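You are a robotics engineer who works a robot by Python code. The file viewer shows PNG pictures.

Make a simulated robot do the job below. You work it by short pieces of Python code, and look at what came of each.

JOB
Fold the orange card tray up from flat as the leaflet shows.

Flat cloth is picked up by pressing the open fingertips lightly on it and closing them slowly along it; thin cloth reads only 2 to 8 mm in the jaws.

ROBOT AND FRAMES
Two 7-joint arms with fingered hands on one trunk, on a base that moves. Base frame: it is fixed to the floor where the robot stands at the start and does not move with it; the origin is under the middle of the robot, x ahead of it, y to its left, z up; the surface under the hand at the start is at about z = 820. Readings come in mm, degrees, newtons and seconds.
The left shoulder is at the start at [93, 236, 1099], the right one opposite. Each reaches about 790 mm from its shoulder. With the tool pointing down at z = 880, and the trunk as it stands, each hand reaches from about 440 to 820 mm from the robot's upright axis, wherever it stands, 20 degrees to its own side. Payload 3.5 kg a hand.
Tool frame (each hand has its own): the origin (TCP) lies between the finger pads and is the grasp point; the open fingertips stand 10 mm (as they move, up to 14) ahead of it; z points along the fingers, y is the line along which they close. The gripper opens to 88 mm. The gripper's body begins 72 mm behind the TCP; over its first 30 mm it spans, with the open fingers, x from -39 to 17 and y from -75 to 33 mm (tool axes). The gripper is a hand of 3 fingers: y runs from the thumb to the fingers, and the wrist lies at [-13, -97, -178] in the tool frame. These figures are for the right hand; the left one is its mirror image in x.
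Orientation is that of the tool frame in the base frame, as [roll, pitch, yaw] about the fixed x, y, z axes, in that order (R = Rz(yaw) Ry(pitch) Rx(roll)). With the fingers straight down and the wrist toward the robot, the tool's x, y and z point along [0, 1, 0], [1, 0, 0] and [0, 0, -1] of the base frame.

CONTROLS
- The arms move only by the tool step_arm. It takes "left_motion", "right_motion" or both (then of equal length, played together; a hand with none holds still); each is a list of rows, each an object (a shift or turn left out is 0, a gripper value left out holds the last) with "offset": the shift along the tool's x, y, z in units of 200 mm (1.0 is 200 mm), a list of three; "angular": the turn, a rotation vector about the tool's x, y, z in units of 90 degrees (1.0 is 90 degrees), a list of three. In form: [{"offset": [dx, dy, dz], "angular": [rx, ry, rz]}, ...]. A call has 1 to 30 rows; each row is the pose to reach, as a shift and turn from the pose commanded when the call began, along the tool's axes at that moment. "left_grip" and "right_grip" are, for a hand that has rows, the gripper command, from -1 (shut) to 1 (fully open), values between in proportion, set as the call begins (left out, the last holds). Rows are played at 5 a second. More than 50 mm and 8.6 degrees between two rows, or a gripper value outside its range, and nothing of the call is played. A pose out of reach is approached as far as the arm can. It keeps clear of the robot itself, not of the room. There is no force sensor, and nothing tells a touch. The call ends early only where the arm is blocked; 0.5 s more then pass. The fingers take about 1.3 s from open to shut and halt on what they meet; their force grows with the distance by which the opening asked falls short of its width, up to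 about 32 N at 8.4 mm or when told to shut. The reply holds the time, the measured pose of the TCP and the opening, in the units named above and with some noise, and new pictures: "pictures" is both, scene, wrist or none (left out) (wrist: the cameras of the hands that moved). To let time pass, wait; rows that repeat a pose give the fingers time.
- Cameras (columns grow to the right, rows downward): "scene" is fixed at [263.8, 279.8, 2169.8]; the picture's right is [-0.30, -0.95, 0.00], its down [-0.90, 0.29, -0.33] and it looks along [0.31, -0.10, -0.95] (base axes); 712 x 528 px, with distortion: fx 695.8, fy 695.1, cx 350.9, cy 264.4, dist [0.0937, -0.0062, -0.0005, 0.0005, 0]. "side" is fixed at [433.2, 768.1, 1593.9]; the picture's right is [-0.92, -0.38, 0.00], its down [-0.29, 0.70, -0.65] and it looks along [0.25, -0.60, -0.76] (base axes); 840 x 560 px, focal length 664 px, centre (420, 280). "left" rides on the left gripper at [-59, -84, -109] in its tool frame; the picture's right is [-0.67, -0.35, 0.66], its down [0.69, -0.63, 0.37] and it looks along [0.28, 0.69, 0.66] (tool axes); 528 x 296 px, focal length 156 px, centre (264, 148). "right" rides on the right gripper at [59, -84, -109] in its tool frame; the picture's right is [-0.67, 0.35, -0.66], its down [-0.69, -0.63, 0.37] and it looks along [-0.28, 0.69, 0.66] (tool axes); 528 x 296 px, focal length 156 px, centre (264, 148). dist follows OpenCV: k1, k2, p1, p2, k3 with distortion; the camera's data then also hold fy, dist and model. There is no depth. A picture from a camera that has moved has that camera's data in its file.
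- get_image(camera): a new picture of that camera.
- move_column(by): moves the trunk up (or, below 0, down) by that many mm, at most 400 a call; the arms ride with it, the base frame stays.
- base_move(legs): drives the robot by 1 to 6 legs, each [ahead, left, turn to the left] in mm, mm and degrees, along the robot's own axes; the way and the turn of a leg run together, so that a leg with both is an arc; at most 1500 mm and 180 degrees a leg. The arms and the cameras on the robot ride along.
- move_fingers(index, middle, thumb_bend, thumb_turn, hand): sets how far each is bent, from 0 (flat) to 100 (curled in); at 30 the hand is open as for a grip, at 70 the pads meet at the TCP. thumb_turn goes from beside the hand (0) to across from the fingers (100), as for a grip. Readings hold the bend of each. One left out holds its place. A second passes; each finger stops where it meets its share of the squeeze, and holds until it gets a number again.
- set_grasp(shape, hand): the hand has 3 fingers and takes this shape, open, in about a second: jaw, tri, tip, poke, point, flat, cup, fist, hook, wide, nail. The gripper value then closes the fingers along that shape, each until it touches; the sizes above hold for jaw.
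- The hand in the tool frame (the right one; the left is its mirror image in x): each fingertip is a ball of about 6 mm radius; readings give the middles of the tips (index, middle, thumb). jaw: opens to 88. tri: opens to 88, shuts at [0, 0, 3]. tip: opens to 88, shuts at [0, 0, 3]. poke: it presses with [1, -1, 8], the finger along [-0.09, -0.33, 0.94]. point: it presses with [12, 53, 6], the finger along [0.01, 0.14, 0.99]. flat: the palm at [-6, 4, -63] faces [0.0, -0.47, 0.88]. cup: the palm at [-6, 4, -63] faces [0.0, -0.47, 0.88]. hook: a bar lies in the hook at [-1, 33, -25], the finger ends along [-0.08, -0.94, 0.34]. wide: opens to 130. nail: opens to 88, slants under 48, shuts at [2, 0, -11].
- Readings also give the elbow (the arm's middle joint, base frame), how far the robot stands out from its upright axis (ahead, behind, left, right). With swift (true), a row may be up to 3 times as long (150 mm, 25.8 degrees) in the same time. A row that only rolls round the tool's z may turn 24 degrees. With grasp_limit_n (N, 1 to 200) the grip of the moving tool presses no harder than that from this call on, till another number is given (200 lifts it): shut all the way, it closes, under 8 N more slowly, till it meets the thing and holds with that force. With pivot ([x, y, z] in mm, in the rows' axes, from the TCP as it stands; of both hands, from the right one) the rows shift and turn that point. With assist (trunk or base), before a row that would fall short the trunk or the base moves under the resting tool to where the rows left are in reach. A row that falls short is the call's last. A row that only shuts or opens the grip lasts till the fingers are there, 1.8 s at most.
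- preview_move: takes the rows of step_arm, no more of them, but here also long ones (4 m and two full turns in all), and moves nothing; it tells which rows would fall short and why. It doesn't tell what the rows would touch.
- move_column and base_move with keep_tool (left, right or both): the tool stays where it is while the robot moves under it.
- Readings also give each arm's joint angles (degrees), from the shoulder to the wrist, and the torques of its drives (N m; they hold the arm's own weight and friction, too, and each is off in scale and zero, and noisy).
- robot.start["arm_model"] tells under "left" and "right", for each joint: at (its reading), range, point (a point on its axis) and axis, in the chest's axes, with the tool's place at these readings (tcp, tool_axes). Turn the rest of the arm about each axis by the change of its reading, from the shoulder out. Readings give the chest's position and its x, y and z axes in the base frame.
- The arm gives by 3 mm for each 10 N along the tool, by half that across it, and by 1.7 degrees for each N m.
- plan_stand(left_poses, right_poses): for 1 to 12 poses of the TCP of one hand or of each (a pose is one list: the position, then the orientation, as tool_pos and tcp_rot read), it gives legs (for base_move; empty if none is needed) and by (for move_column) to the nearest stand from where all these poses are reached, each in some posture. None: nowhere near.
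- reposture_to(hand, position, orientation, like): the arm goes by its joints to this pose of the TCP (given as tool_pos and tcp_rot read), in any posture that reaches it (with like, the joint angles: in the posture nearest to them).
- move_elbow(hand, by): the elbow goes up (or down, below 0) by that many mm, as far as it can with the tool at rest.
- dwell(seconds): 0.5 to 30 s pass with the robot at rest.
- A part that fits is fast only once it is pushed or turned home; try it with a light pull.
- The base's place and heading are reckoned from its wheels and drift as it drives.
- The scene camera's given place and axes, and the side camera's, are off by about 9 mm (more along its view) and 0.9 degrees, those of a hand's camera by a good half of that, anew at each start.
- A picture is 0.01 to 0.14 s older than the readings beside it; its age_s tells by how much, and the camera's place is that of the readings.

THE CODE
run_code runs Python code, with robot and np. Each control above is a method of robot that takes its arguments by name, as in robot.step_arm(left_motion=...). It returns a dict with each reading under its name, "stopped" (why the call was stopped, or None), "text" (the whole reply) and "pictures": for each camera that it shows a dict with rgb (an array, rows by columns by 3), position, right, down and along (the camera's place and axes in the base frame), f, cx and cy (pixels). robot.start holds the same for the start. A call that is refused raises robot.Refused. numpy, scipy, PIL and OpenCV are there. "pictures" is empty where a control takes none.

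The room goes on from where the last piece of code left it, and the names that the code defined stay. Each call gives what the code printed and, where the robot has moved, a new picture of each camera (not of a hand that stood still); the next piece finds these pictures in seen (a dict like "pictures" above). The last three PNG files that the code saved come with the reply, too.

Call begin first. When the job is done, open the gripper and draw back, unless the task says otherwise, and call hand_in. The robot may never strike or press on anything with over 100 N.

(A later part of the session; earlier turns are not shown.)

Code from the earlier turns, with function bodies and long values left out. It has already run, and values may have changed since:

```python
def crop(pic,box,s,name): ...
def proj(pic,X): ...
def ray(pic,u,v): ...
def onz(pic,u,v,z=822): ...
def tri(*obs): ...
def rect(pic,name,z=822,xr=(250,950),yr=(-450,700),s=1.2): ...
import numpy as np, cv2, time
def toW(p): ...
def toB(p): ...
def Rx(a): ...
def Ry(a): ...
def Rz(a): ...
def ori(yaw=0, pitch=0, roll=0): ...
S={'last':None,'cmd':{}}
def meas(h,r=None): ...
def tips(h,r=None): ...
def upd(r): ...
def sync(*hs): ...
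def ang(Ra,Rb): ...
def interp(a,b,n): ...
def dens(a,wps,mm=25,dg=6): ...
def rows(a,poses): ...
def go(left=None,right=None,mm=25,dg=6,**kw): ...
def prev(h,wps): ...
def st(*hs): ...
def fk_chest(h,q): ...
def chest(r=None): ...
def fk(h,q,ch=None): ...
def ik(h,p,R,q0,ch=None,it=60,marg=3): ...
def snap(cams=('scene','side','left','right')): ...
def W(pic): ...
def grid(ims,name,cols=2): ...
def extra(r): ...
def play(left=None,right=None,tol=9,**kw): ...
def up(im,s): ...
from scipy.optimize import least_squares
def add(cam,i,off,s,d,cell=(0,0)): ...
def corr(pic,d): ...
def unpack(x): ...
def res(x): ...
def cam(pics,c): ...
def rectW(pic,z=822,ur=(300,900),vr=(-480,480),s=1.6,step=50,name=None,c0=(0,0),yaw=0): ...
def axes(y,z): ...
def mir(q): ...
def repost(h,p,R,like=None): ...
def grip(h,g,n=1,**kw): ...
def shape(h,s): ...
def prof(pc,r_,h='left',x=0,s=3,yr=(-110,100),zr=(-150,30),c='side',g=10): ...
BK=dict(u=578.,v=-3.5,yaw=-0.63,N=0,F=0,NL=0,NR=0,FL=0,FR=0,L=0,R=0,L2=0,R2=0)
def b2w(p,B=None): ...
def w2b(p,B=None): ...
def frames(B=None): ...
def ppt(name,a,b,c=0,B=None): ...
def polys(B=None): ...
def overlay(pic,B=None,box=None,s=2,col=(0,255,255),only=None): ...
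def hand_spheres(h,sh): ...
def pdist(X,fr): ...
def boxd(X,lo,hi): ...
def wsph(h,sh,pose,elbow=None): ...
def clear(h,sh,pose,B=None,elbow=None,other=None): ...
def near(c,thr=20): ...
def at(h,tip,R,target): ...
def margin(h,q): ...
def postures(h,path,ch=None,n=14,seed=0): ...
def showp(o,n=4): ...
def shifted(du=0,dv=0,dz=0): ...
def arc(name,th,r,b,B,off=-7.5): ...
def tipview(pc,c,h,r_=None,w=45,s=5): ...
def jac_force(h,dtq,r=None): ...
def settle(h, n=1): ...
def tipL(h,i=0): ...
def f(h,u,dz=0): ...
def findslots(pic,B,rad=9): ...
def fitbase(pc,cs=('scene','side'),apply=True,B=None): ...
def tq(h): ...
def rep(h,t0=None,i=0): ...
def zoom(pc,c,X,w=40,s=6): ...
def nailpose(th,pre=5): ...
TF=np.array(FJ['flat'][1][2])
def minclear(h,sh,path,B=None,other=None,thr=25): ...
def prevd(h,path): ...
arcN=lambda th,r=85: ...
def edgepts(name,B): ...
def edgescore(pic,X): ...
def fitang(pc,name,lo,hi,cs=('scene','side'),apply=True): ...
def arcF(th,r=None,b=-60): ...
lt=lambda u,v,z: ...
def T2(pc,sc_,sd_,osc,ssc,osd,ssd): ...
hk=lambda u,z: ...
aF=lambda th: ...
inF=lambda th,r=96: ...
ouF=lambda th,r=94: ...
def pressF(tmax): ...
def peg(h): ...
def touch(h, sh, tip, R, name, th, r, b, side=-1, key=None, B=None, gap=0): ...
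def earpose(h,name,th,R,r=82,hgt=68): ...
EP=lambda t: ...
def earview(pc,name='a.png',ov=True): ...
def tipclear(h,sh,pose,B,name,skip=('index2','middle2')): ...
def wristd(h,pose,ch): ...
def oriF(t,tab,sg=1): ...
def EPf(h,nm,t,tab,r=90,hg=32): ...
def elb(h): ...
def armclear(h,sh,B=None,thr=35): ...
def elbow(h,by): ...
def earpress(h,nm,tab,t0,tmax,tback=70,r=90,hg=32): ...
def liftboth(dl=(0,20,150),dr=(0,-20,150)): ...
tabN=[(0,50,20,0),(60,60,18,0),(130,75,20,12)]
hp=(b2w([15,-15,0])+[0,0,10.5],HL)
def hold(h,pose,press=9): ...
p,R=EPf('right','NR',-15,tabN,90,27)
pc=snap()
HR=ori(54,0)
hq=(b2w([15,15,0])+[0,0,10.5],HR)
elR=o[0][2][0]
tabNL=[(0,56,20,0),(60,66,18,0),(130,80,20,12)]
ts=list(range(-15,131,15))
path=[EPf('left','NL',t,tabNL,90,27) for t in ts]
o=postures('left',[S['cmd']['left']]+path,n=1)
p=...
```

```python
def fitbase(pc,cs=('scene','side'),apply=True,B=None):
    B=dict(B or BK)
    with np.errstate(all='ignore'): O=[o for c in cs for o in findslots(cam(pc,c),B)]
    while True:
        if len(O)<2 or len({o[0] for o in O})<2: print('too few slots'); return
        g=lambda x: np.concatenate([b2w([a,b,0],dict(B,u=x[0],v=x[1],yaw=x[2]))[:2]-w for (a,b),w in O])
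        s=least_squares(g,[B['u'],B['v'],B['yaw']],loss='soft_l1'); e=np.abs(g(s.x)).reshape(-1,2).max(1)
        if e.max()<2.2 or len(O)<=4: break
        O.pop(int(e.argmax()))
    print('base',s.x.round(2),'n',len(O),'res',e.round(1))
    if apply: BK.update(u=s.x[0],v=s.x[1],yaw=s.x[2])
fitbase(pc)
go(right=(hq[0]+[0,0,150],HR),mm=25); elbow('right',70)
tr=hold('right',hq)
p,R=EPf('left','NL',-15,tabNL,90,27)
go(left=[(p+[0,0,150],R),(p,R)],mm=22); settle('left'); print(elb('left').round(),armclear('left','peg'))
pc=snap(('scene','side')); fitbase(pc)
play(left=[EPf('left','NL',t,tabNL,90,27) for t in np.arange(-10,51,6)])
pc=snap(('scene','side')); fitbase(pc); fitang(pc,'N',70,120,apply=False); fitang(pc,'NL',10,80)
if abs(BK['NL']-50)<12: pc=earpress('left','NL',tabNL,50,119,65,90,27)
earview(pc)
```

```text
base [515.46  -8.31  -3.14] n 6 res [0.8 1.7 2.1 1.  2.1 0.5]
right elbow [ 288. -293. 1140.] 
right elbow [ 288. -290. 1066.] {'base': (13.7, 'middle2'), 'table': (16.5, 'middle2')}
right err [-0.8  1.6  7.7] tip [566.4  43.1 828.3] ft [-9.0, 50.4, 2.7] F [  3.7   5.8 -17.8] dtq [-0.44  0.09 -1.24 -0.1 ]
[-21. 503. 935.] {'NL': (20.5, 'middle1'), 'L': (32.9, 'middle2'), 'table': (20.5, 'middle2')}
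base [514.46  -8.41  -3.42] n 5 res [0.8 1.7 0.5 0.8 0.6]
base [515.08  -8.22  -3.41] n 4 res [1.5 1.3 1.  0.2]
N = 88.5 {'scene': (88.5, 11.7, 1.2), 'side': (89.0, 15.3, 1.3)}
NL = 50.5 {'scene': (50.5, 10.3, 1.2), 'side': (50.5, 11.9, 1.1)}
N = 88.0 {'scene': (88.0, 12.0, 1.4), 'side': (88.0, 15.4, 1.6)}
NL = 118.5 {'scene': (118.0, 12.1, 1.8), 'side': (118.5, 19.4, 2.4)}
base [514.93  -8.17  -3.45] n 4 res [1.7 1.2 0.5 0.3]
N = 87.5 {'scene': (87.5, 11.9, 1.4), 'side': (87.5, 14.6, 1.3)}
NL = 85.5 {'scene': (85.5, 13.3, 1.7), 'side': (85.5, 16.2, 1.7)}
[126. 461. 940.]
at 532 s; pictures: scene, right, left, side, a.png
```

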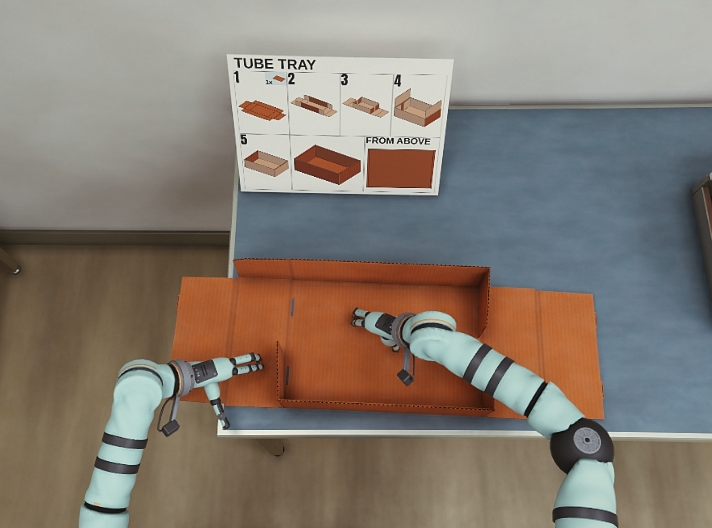

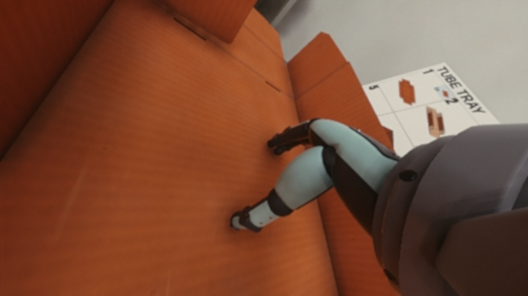

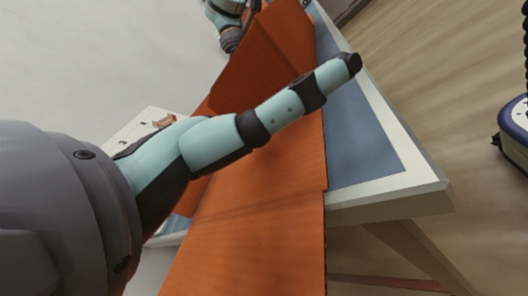

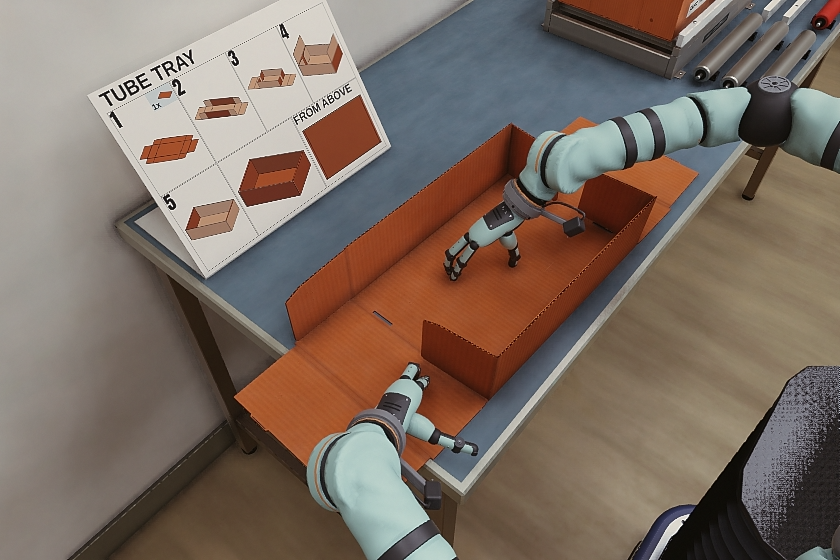

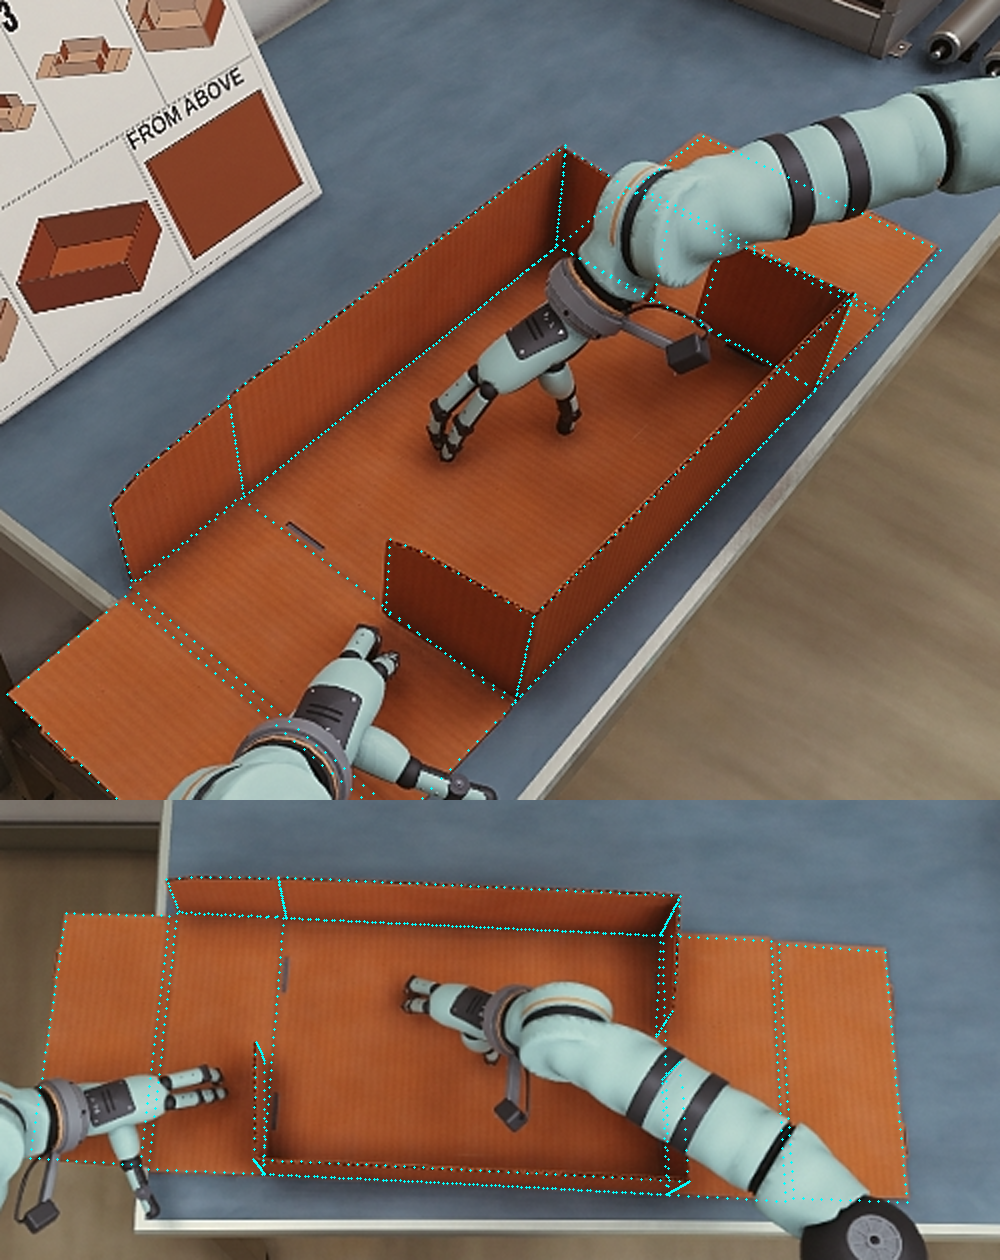

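```python
pc=earpress('left','NL',tabNL,65,124,72,90,27)
liftboth((0,20,175),(-40,-80,175))
r=upd(robot.base_move(legs=[[140,120,0]])); settle('left'); settle('right'); print(chest()[0])
pc=snap(); fitbase(pc)
hq=(b2w([15,15,0])+[0,0,10.5],HR)
o=postures('right',[hq],n=1); showp(o); elR=o[0][2][0]; print(near(clear('right','jaw',hq,elbow=elR),30))
tabFL=[(0,66,-15,20),(45,66,0,18),(90,70,15,5),(130,80,18,-5)]
ts=list(range(-15,131,15)); path=[EPf('left','FL',t,tabFL,90,30) for t in ts]
o=postures('left',[S['cmd']['left']]+path,n=1); showp(o)
for t,p,e in zip(ts,path,o[0][2][1:]): print(t,p[0].round(),near(clear('left','peg',p,dict(BK,FL=t),elbow=e,other=wsph('right','jaw',hq,elR)),20))
print(prevd('left',[(path[0][0]+[0,0,120],path[0][1])]+path))
grid([overlay(cam(pc,'left')),overlay(cam(pc,'right'))],'b.png',1)
```

```text
N = 87.0 {'scene': (87.0, 12.2, 1.4), 'side': (87.0, 14.5, 1.6)}
NL = 123.0 {'scene': (123.5, 12.8, 1.9), 'side': (123.0, 18.0, 2.4)}
base [515.5   -8.07  -3.56] n 4 res [0.4 0.1 0.6 0.7]
N = 87.0 {'scene': (86.5, 11.0, 1.4), 'side': (87.0, 14.2, 1.4)}
NL = 93.5 {'scene': (93.5, 11.7, 1.7), 'side': (93.5, 15.6, 1.5)}
[139. 454. 937.]
[  79.13669997  121.00211865 1092.1       ]
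base [515.42  -8.08  -3.54] n 4 res [0.7 0.2 0.3 0.6]
  k 0 marg 28 q0 [84, 67, -83, 116, 81, -44, 34] q1 [84, 67, -83, 116, 81, -44, 34] elb [357, -323, 1094] [357, -323, 1094]
{'base': (0.1, 'middle2'), 'table': (2.9, 'middle2')}
  none
Traceback (most recent call last):
  File "code63", line 11, in <module>
    for t,p,e in zip(ts,path,o[0][2][1:]): print(t,p[0].round(),near(clear('left','peg',p,dict(BK,FL=t),elbow=e,other=wsph('right','jaw',hq,elR)),20))
                             ~^^^
IndexError: list index out of range
at 553 s; pictures: scene, right, left, side
```

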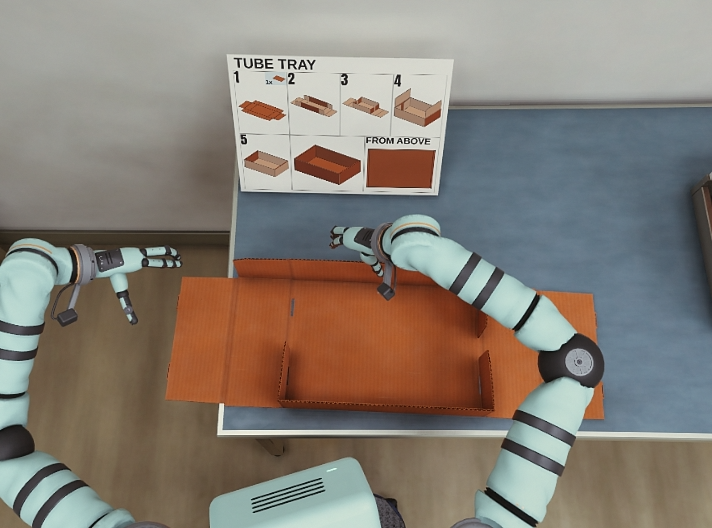

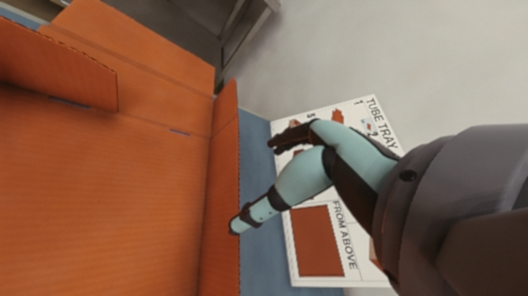

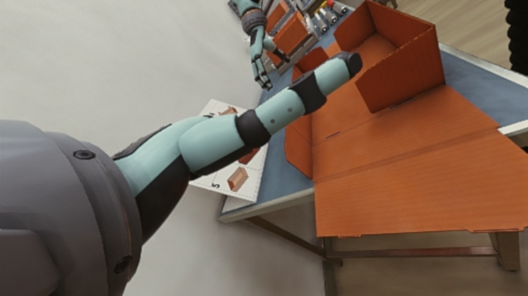

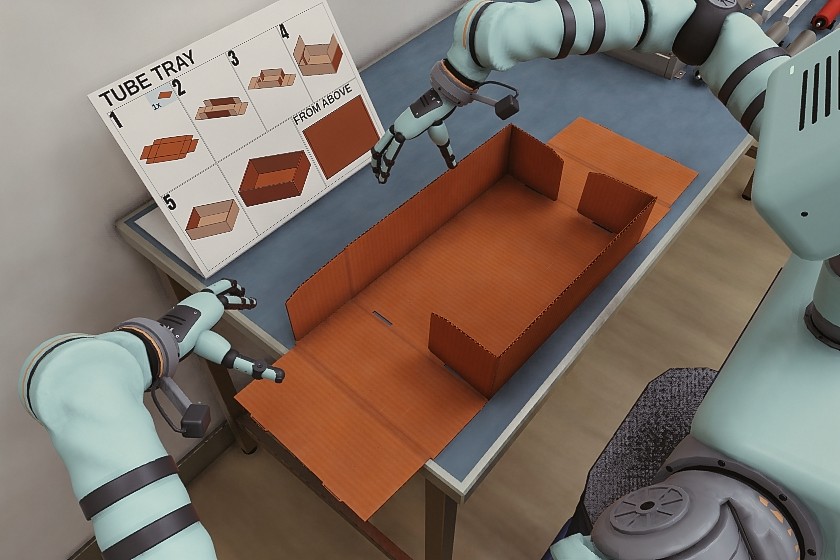

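```python
print([round(wristd('left',p,chest())[0]) for p in path])
ts=[-8,0,15,30,45,60,75,90,105,120,128]
for tab in ([(0,62,-15,20),(45,62,0,18),(90,66,15,5),(130,76,18,-5)],[(0,56,-18,22),(45,60,-2,18),(90,66,15,5),(130,76,18,-5)]):
    path=[EPf('left','FL',t,tab,90,30) for t in ts]
    print([round(wristd('left',p,chest())[0]) for p in path]); print([tipclear('left','peg',p,dict(BK,FL=t),'FL') for t,p in zip(ts,path)][:4])
    showp(postures('left',[S['cmd']['left']]+path,n=1))
    print(prevd('left',[(path[0][0]+[0,0,110],path[0][1])]+path))
grid([overlay(cam(pc,'left')),overlay(cam(pc,'right'))],'b.png',1)
```

```text
[600, 579, 545, 512, 481, 447, 420, 404, 406, 416]
[582, 570, 536, 502, 470, 436, 409, 392, 394, 403, 411]
[(1.9, 'FL', 'index1'), (2.1, 'FL', 'index1'), (1.7, 'FL', 'index1'), (1.8, 'FL', 'index1')]
  k 0 marg 22 q0 [56, 67, -14, 84, 142, -94, -17] q1 [59, 53, -51, 103, 102, -47, -19] elb [307, 599, 1034] [346, 542, 979]
every row is in reach
[581, 570, 534, 500, 468, 433, 407, 392, 394, 403, 411]
[(2.6, 'FL', 'index1'), (2.8, 'FL', 'index1'), (2.2, 'FL', 'index1'), (1.9, 'FL', 'index1')]
  k 0 marg 22 q0 [56, 67, -14, 84, 142, -94, -17] q1 [59, 53, -51, 103, 102, -47, -19] elb [307, 599, 1034] [347, 542, 980]
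every row is in reach
at 553 s; pictures: scene, side, b.png
```

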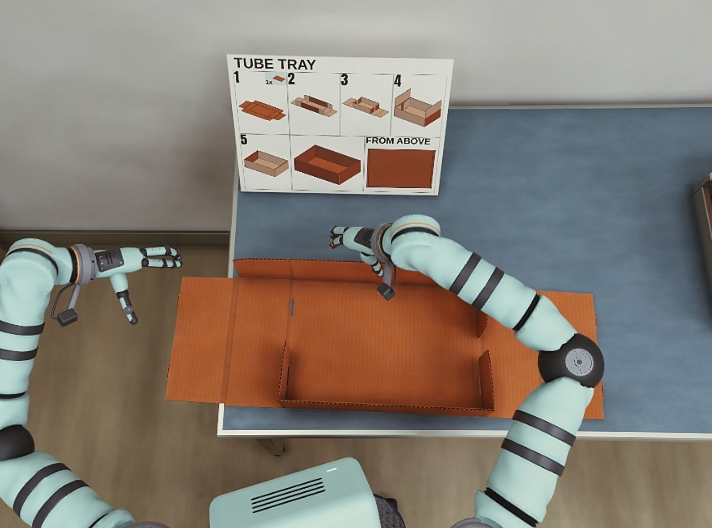

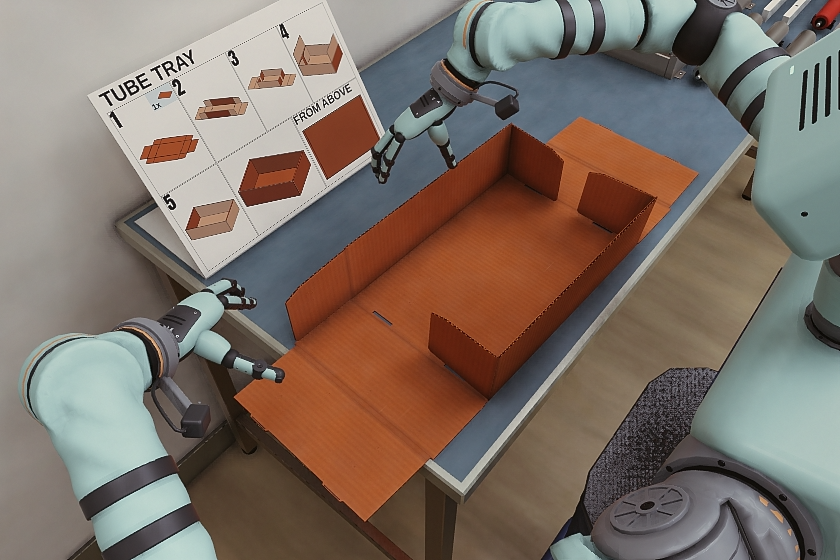

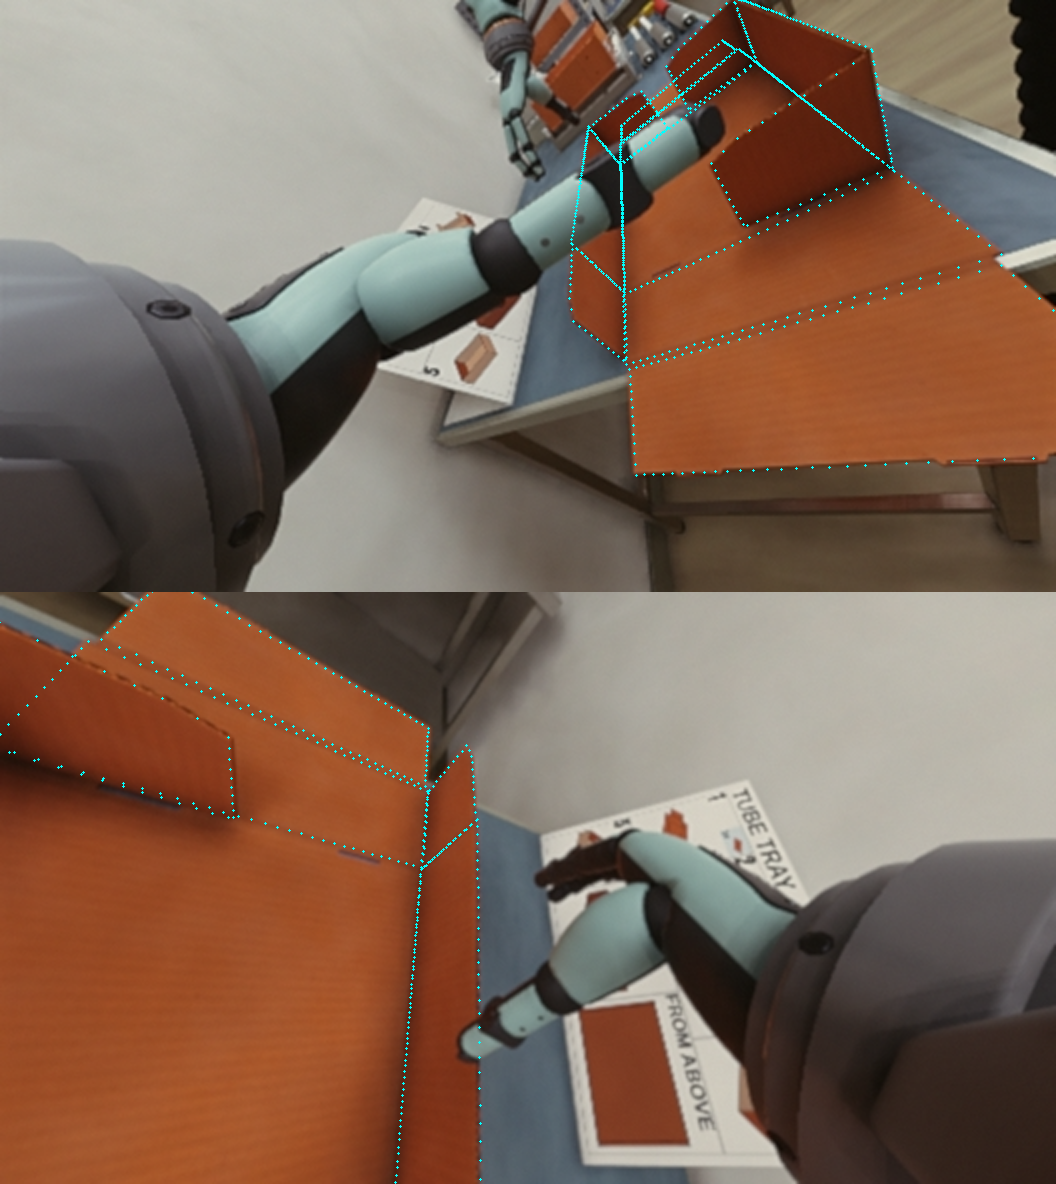

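```python
tabFL=tab
tr=hold('right',hq)
p,R=EPf('left','FL',-8,tabFL,90,30); app=[(p+[-40,30,120],R),(p+[0,0,100],R),(p,R)]
print(minclear('left','peg',dens(S['cmd']['left'],app,10)))
if go(left=app,mm=20):
    settle('left'); print(elb('left').round(),armclear('left','peg'))
    pc=snap(('scene','side')); fitbase(pc)
    play(left=[EPf('left','FL',t,tabFL,90,30) for t in np.arange(-4,51,6)]); print(elb('left').round(),armclear('left','peg',dict(BK,FL=50)))
    pc=snap(('scene','side')); fitbase(pc); fitang(pc,'F',70,120,apply=False); fitang(pc,'FL',10,80)
    if abs(BK['FL']-50)<12: pc=earpress('left','FL',tabFL,50,119,65,90,30)
earview(pc)
```

```text
right elbow [ 349. -324. 1093.] {'base': (14.3, 'middle2'), 'table': (17.1, 'middle2')}
right err [-0.1  0.4  7.9] tip [568.2  42.1 828.4] ft [-9.1, 50.6, 2.7] F [  0.2   1.8 -15.3] dtq [-0.34  0.31 -1.37 -0.06]
{'FL': (10.3, 'index2'), 'table': (21.5, 'middle2')}
[ 425.  419. 1053.] {'FL': (10.3, 'index2'), 'L': (30.9, 'index2'), 'table': (22.5, 'middle2')}
base [515.32  -8.02  -3.53] n 4 res [0.9 0.1 0.3 0.5]
[342. 556. 993.] {'FL': (1.1, 'index2'), 'L': (20.4, 'middle2'), 'table': (23.2, 'middle2')}
base [515.39  -8.04  -3.51] n 4 res [1.1 0.1 0.4 0.5]
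F = 89.5 {'scene': (89.5, 6.8, 1.2), 'side': (89.5, 10.2, 1.2)}
FL = 49.5 {'scene': (50.0, 6.4, 0.9), 'side': (49.5, 9.9, 0.0)}
F = 89.0 {'scene': (89.0, 6.5, 1.3), 'side': (89.0, 9.9, 1.3)}
FL = 119.5 {'scene': (119.5, 10.5, 1.5), 'side': (120.0, 16.0, 1.6)}
base [514.54  -7.79  -3.79] n 4 res [2.5 0.4 1.3 0.8]
F = 88.5 {'scene': (88.5, 5.1, 1.2), 'side': (88.5, 7.8, 1.1)}
FL = 86.0 {'scene': (86.0, 12.0, 1.2), 'side': (86.0, 15.8, 1.9)}
[324. 567. 982.]
at 582 s; pictures: scene, right, left, side, a.png
```

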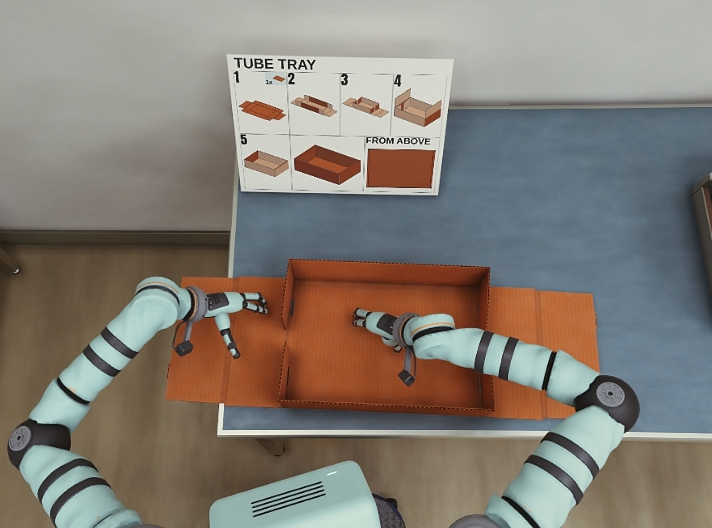

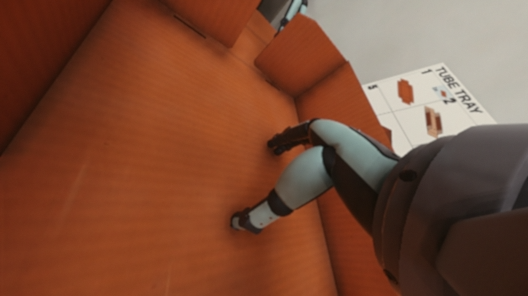

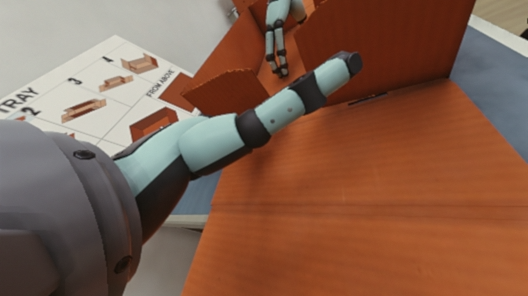

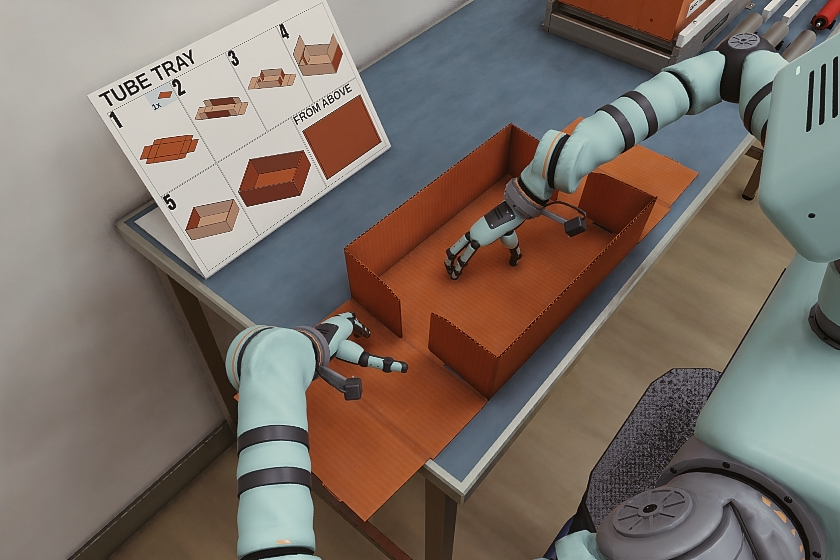

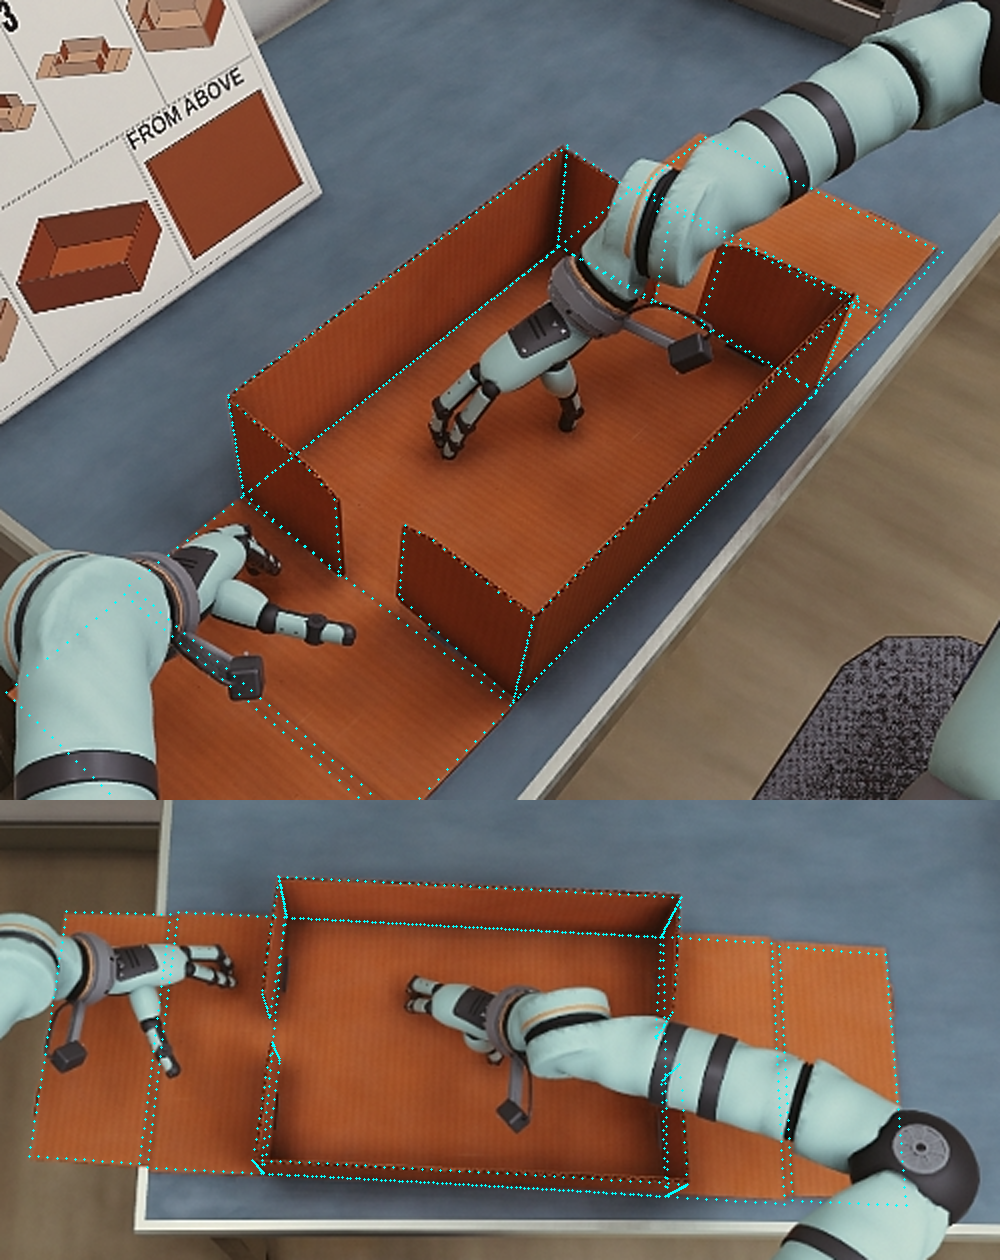

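```python
BK.update(u=515.4,v=-8.05,yaw=-3.5); fitbase0=fitbase
fitbase=lambda *a,**k: None
pc=earpress('left','FL',tabFL,65,122,72,90,30)
fitbase=fitbase0
p,R=S['cmd']['left']; go(left=[(p+[0,15,30],R),(p+[0,80,150],R),(np.array([500,480,980]),ori(-60,25))],mm=25)
shape('left','flat'); robot.dwell(seconds=0.5); settle('left'); print(S['last']['left_fingertips'])
pc=snap(); earview(pc)
```

```text
F = 88.5 {'scene': (88.5, 6.6, 1.3), 'side': (88.5, 9.7, 1.3)}
FL = 123.0 {'scene': (122.5, 8.8, 1.5), 'side': (123.0, 16.2, 1.7)}
F = 88.5 {'scene': (88.5, 6.9, 1.2), 'side': (88.5, 9.6, 1.3)}
FL = 93.0 {'scene': (92.5, 11.7, 1.0), 'side': (93.0, 16.5, 1.9)}
[314. 568. 973.]
[[-9.4, 79.5, -19.0], [9.2, 89.5, -15.8], [-33.6, 46.5, -39.6]]
at 605 s; pictures: scene, left, side, a.png
```

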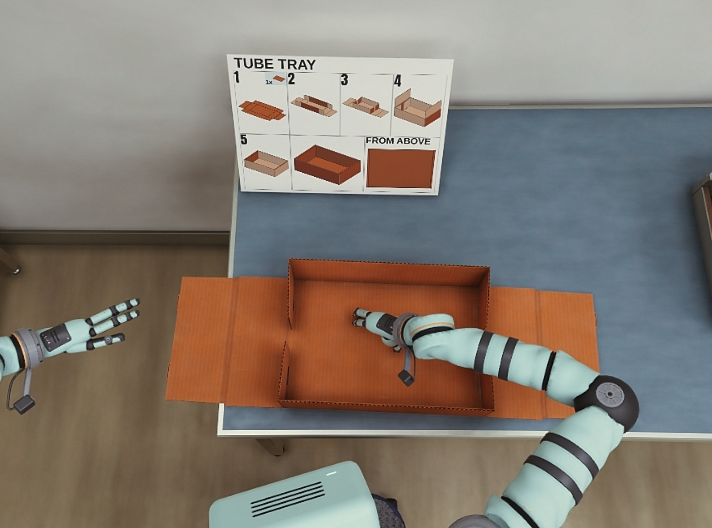

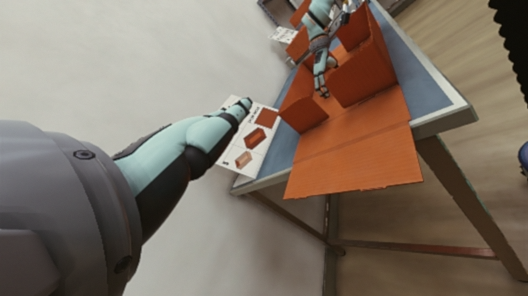

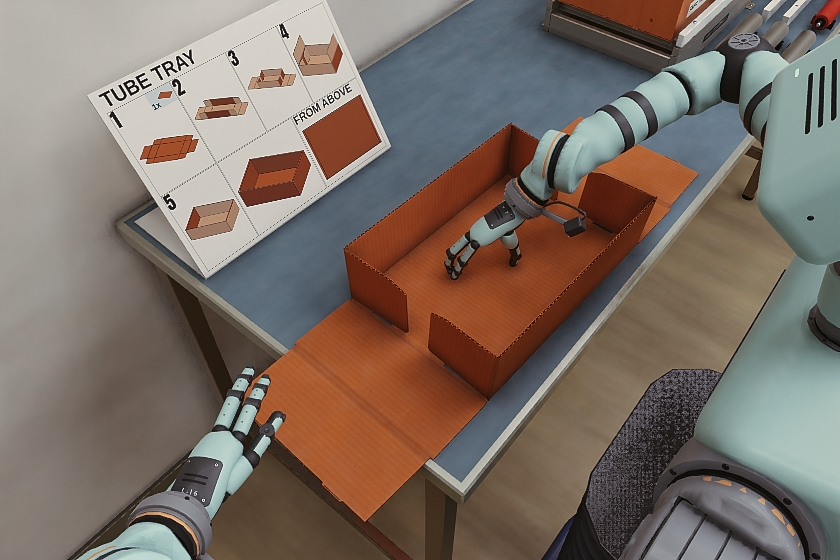

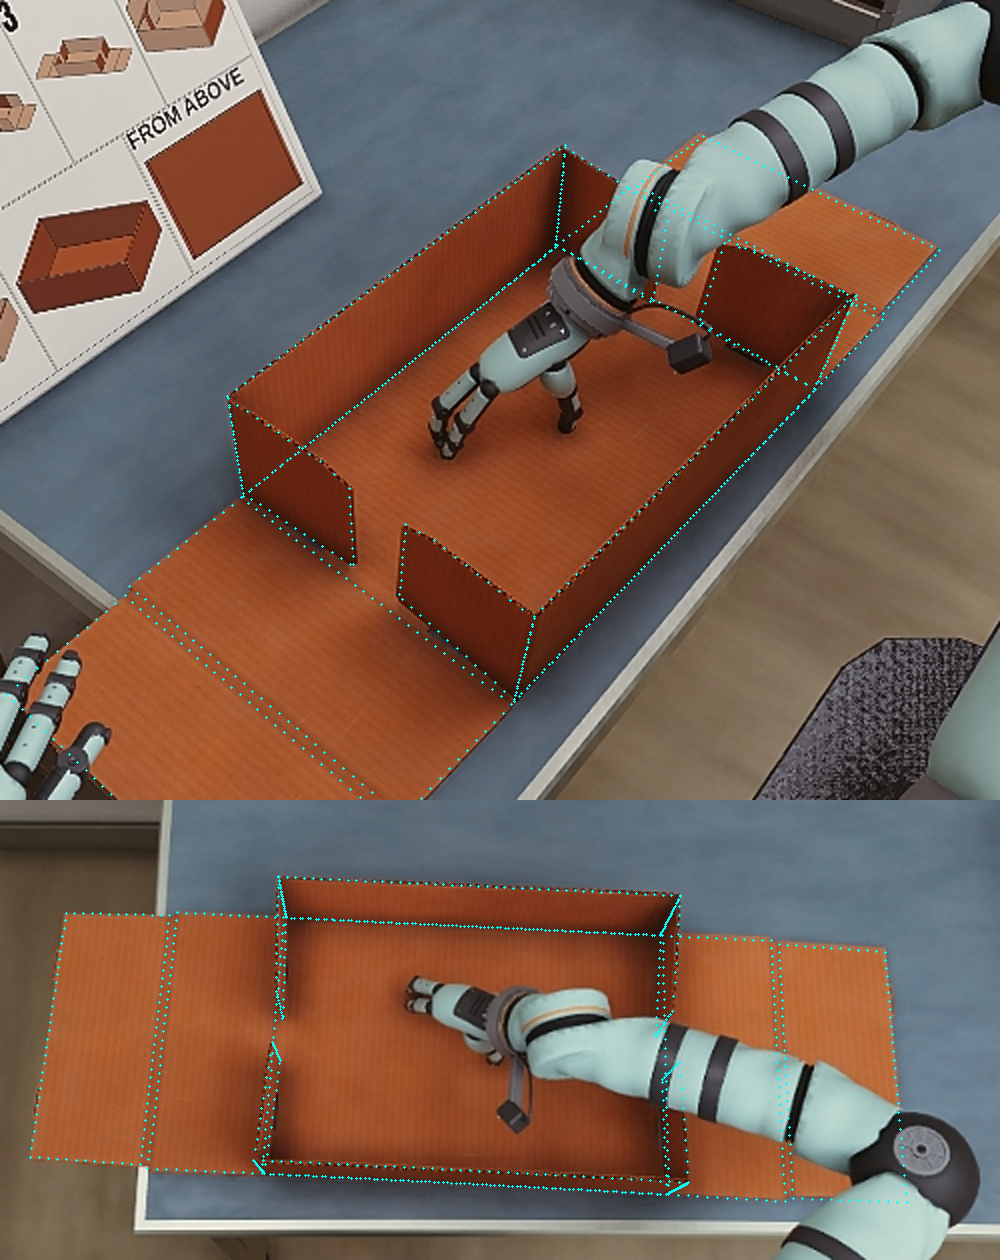

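```python
def wallpose(h,k,th,R,r,a=0):
    # middle fingertip on the outer face of end wall k (extended), radius r from its hinge
    return at(h,TF,R,ppt(k,r,a,-7.5,dict(BK,**{k:th})))
def LW(th):
    r=np.interp(th,[0,15,55],[140,135,92]); pit=np.interp(th,[0,20,60,90],[42,42,30,20])
    return wallpose('left','L',th,ori(-65,pit),r,0)
p0=LW(0); app=[at('left',TF,p0[1],[490,450,960]),at('left',TF,p0[1],[490,450,790]),(p0[0]+[0,0,-22],p0[1])]
print(minclear('left','flat',dens(S['cmd']['left'],app,10)))
ts=list(range(0,91,10)); path=[LW(t) for t in ts]
o=postures('left',[S['cmd']['left']]+app+path,n=1); showp(o)
for t,p in zip(ts,path): print(t,near(clear('left','flat',p,dict(BK,L=t),other=wsph('right','jaw',meas('right'),elb('right'))),20))
print(prevd('left',dens(S['cmd']['left'],app,40,10)+path))
```

```text
{'L2': (21.6, 'palm'), 'table': (8.8, 'middle2')}
  k 0 marg 10 q0 [8, 78, 18, 103, 149, -75, -32] q1 [72, 85, -79, 126, 100, -15, -15] elb [153, 655, 1026] [279, 621, 1106]
0 {'L2': (-0.4, 'palm'), 'table': (8.8, 'middle2')}
10 {'L2': (0.1, 'middle2'), 'table': (12.9, 'index2')}
20 {'L': (14.1, 'index2'), 'L2': (0.1, 'middle2')}
30 {'L': (5.0, 'middle2'), 'L2': (0.1, 'middle2')}
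40 {'L': (0.1, 'middle2'), 'L2': (3.8, 'middle2')}
50 {'L': (0.1, 'middle2'), 'L2': (11.1, 'middle2')}
60 {'L': (0.1, 'middle2'), 'L2': (16.1, 'middle2')}
70 {'L': (-0.1, 'index2'), 'L2': (16.9, 'index2')}
80 {'L': (-0.3, 'index2'), 'L2': (17.1, 'index2')}
90 {'NL': (9.5, 'index2'), 'L': (-0.2, 'index2'), 'L2': (17.0, 'index2')}
every row is in reach
at 607 s; pictures: scene, side
```

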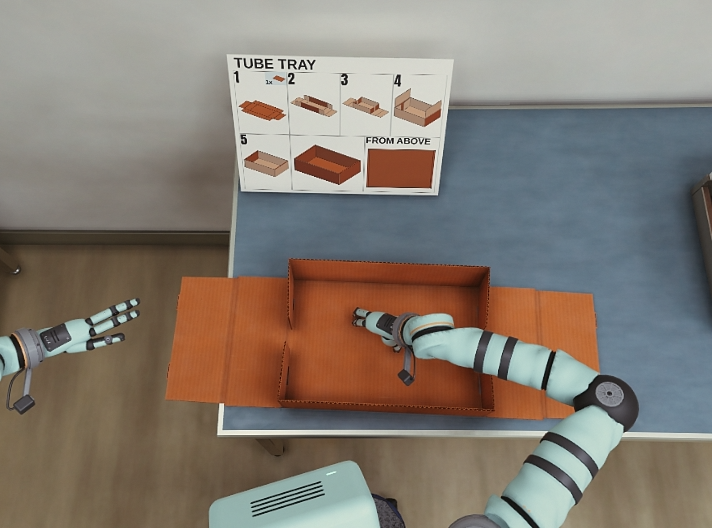

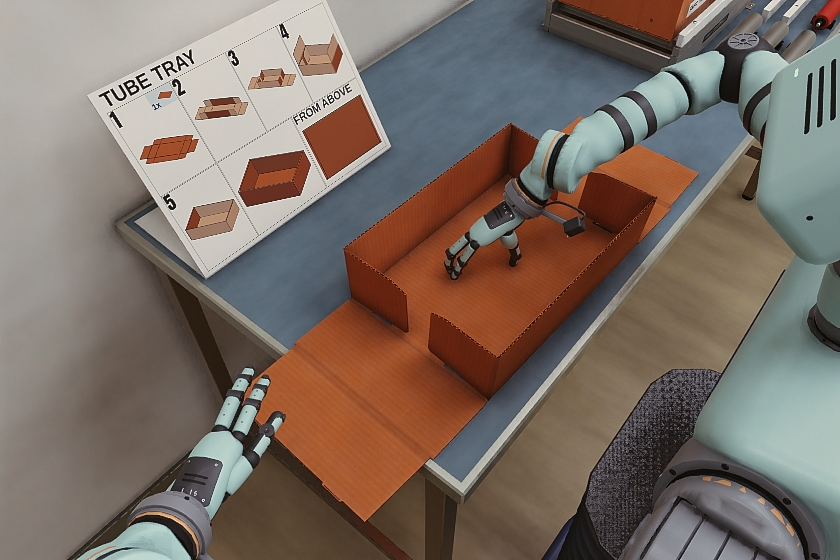

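```python
def LW(th):
    r=np.interp(th,[0,15,55],[147,138,92]); pit=np.interp(th,[0,20,60,90],[42,42,30,20])
    return wallpose('left','L',th,ori(-65,pit),r,0)
p0=LW(0); app=[at('left',TF,p0[1],[490,450,960]),at('left',TF,p0[1],[490,450,790]),(p0[0]+[0,0,-22],p0[1])]
if go(left=app,mm=22):
    tl=tq('left'); print(elb('left').round(),armclear('left','flat'))
    play(left=dens(S['cmd']['left'],[LW(t) for t in np.arange(0,61,4)],12),tol=14); rep('left',tl,1); rep('right',tr,1)
pc=snap(); BK['L']=60; earview(pc)
```

```text
[151. 513. 825.] {'L2': (21.5, 'palm'), 'table': (14.9, 'middle2')}
left err [-2.8  0.3  4.1] tip [528.3 240.6 913.9] ft [9.8, 95.8, -25.9] F [ -0.9  -3.6 -10.4] dtq [-1.52 -1.08 -1.93 -0.28]
right err [0.8 0.5 9.1] tip [570.2  41.3 829.6] ft [-9.9, 50.6, 2.8] F [  0.9   3.9 -18.5] dtq [-0.27  0.55 -1.56 -0.1 ]
at 620 s; pictures: scene, left, side, a.png
```

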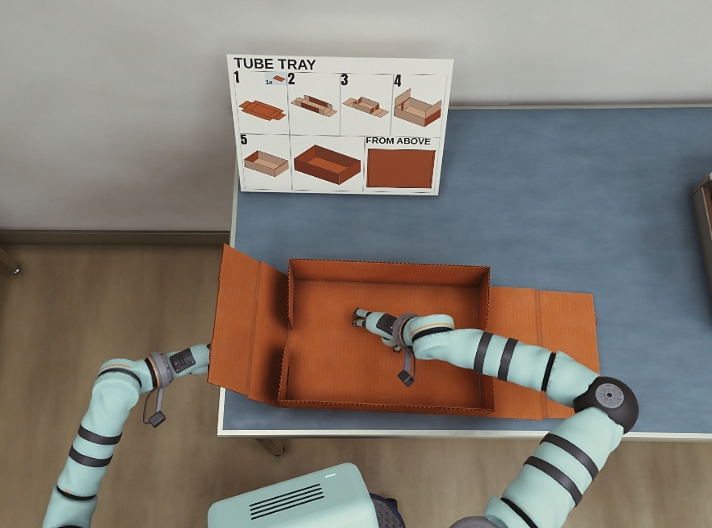

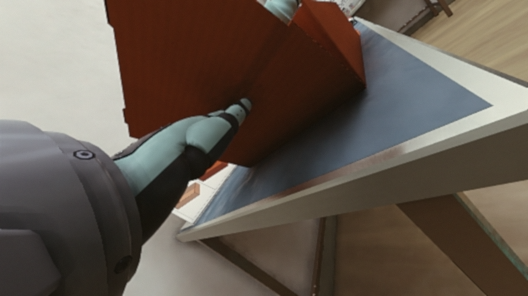

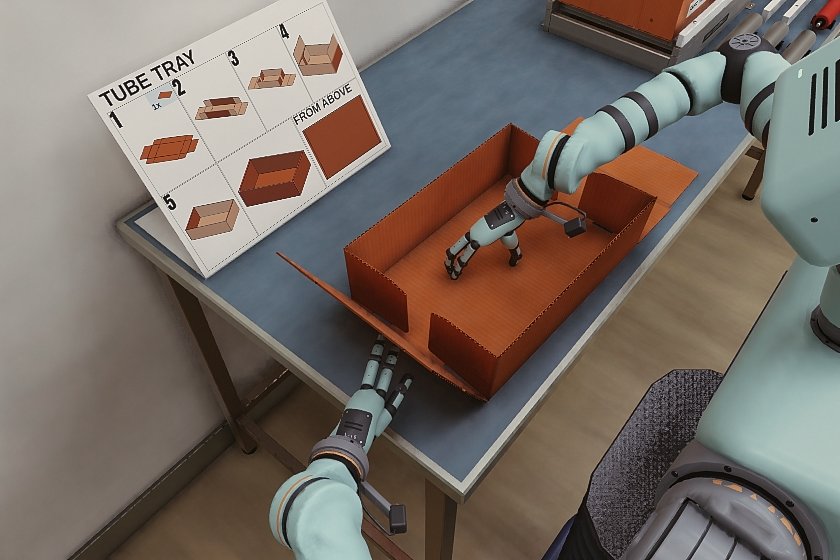

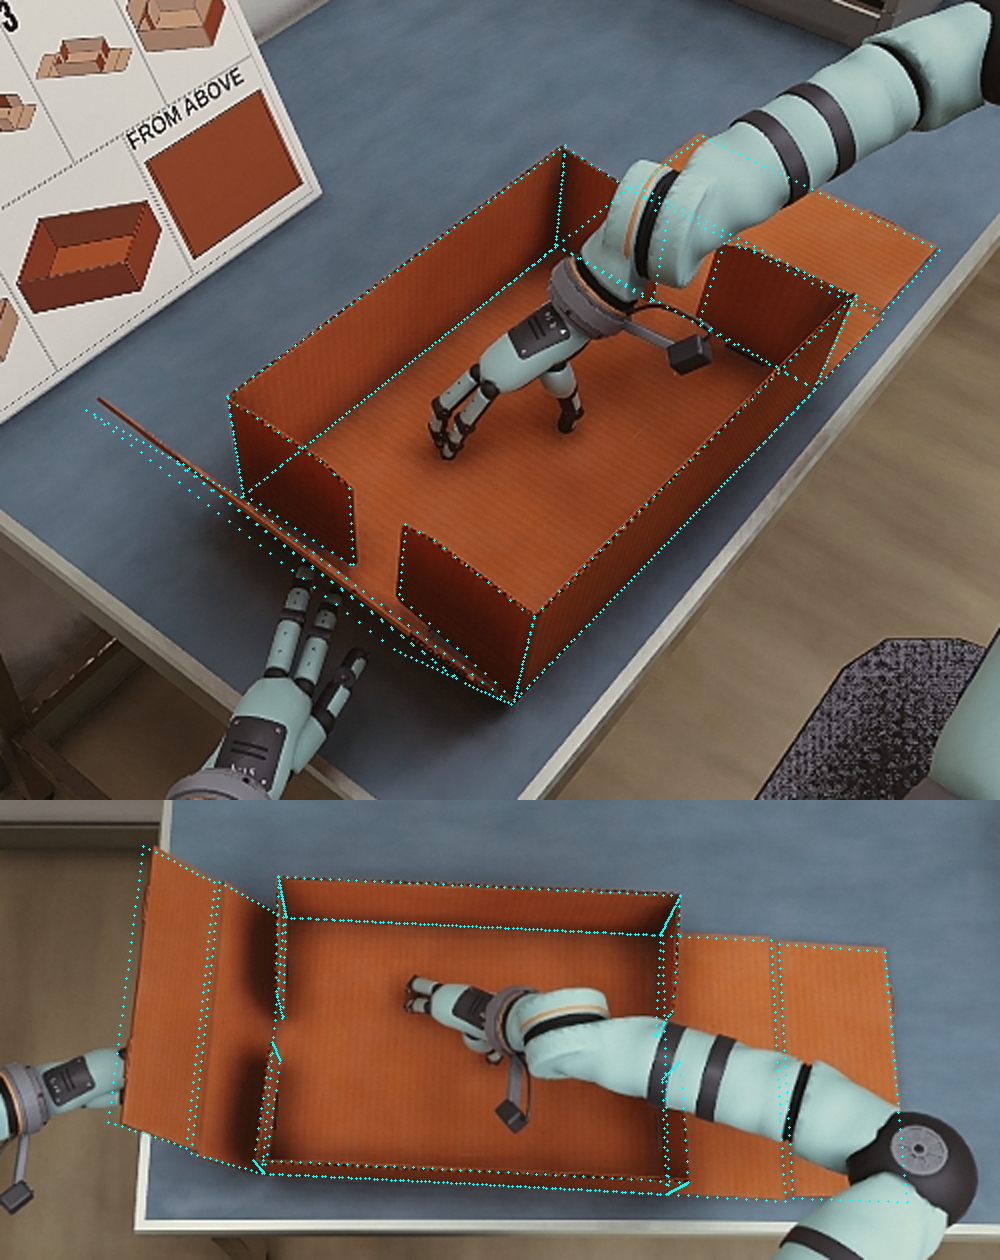

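```python
play(left=[LW(t) for t in (55,48,40,33,28)][:1]+[wallpose('left','L',t,LW(60)[1],92) for t in (48,40,33,26)],tol=14); rep('left',tl,1)
LW2=lambda t: wallpose('left','L',t,ori(-65,np.interp(t,[40,90],[30,25])),90)
play(left=[LW2(t) for t in list(np.arange(30,86,5))+[88,90,92]],tol=14); rep('left',tl,1); rep('right',tr,1)
robot.dwell(seconds=3)
pc=snap(); BK['L']=90; earview(pc)
```

```text
left err [-1.6 -2.4  1.8] tip [530.  269.  853.8] ft [8.7, 88.2, -14.8] F [-1.8  3.3  1.2] dtq [-0.18 -0.18  0.06  0.04]
left err [-0.9  0.7 -0.4] tip [526.3 190.9 909.6] ft [8.5, 89.1, -15.8] F [ 5.3 -6.1 -1.1] dtq [-0.28  0.11  0.41 -0.09]
right err [0.8 0.6 9.4] tip [568.5  41.4 830. ] ft [-8.5, 49.6, 2.7] F [ -0.6   1.4 -17.5] dtq [-0.21  0.33 -1.62 -0.18]
at 633 s; pictures: scene, left, side, a.png
```

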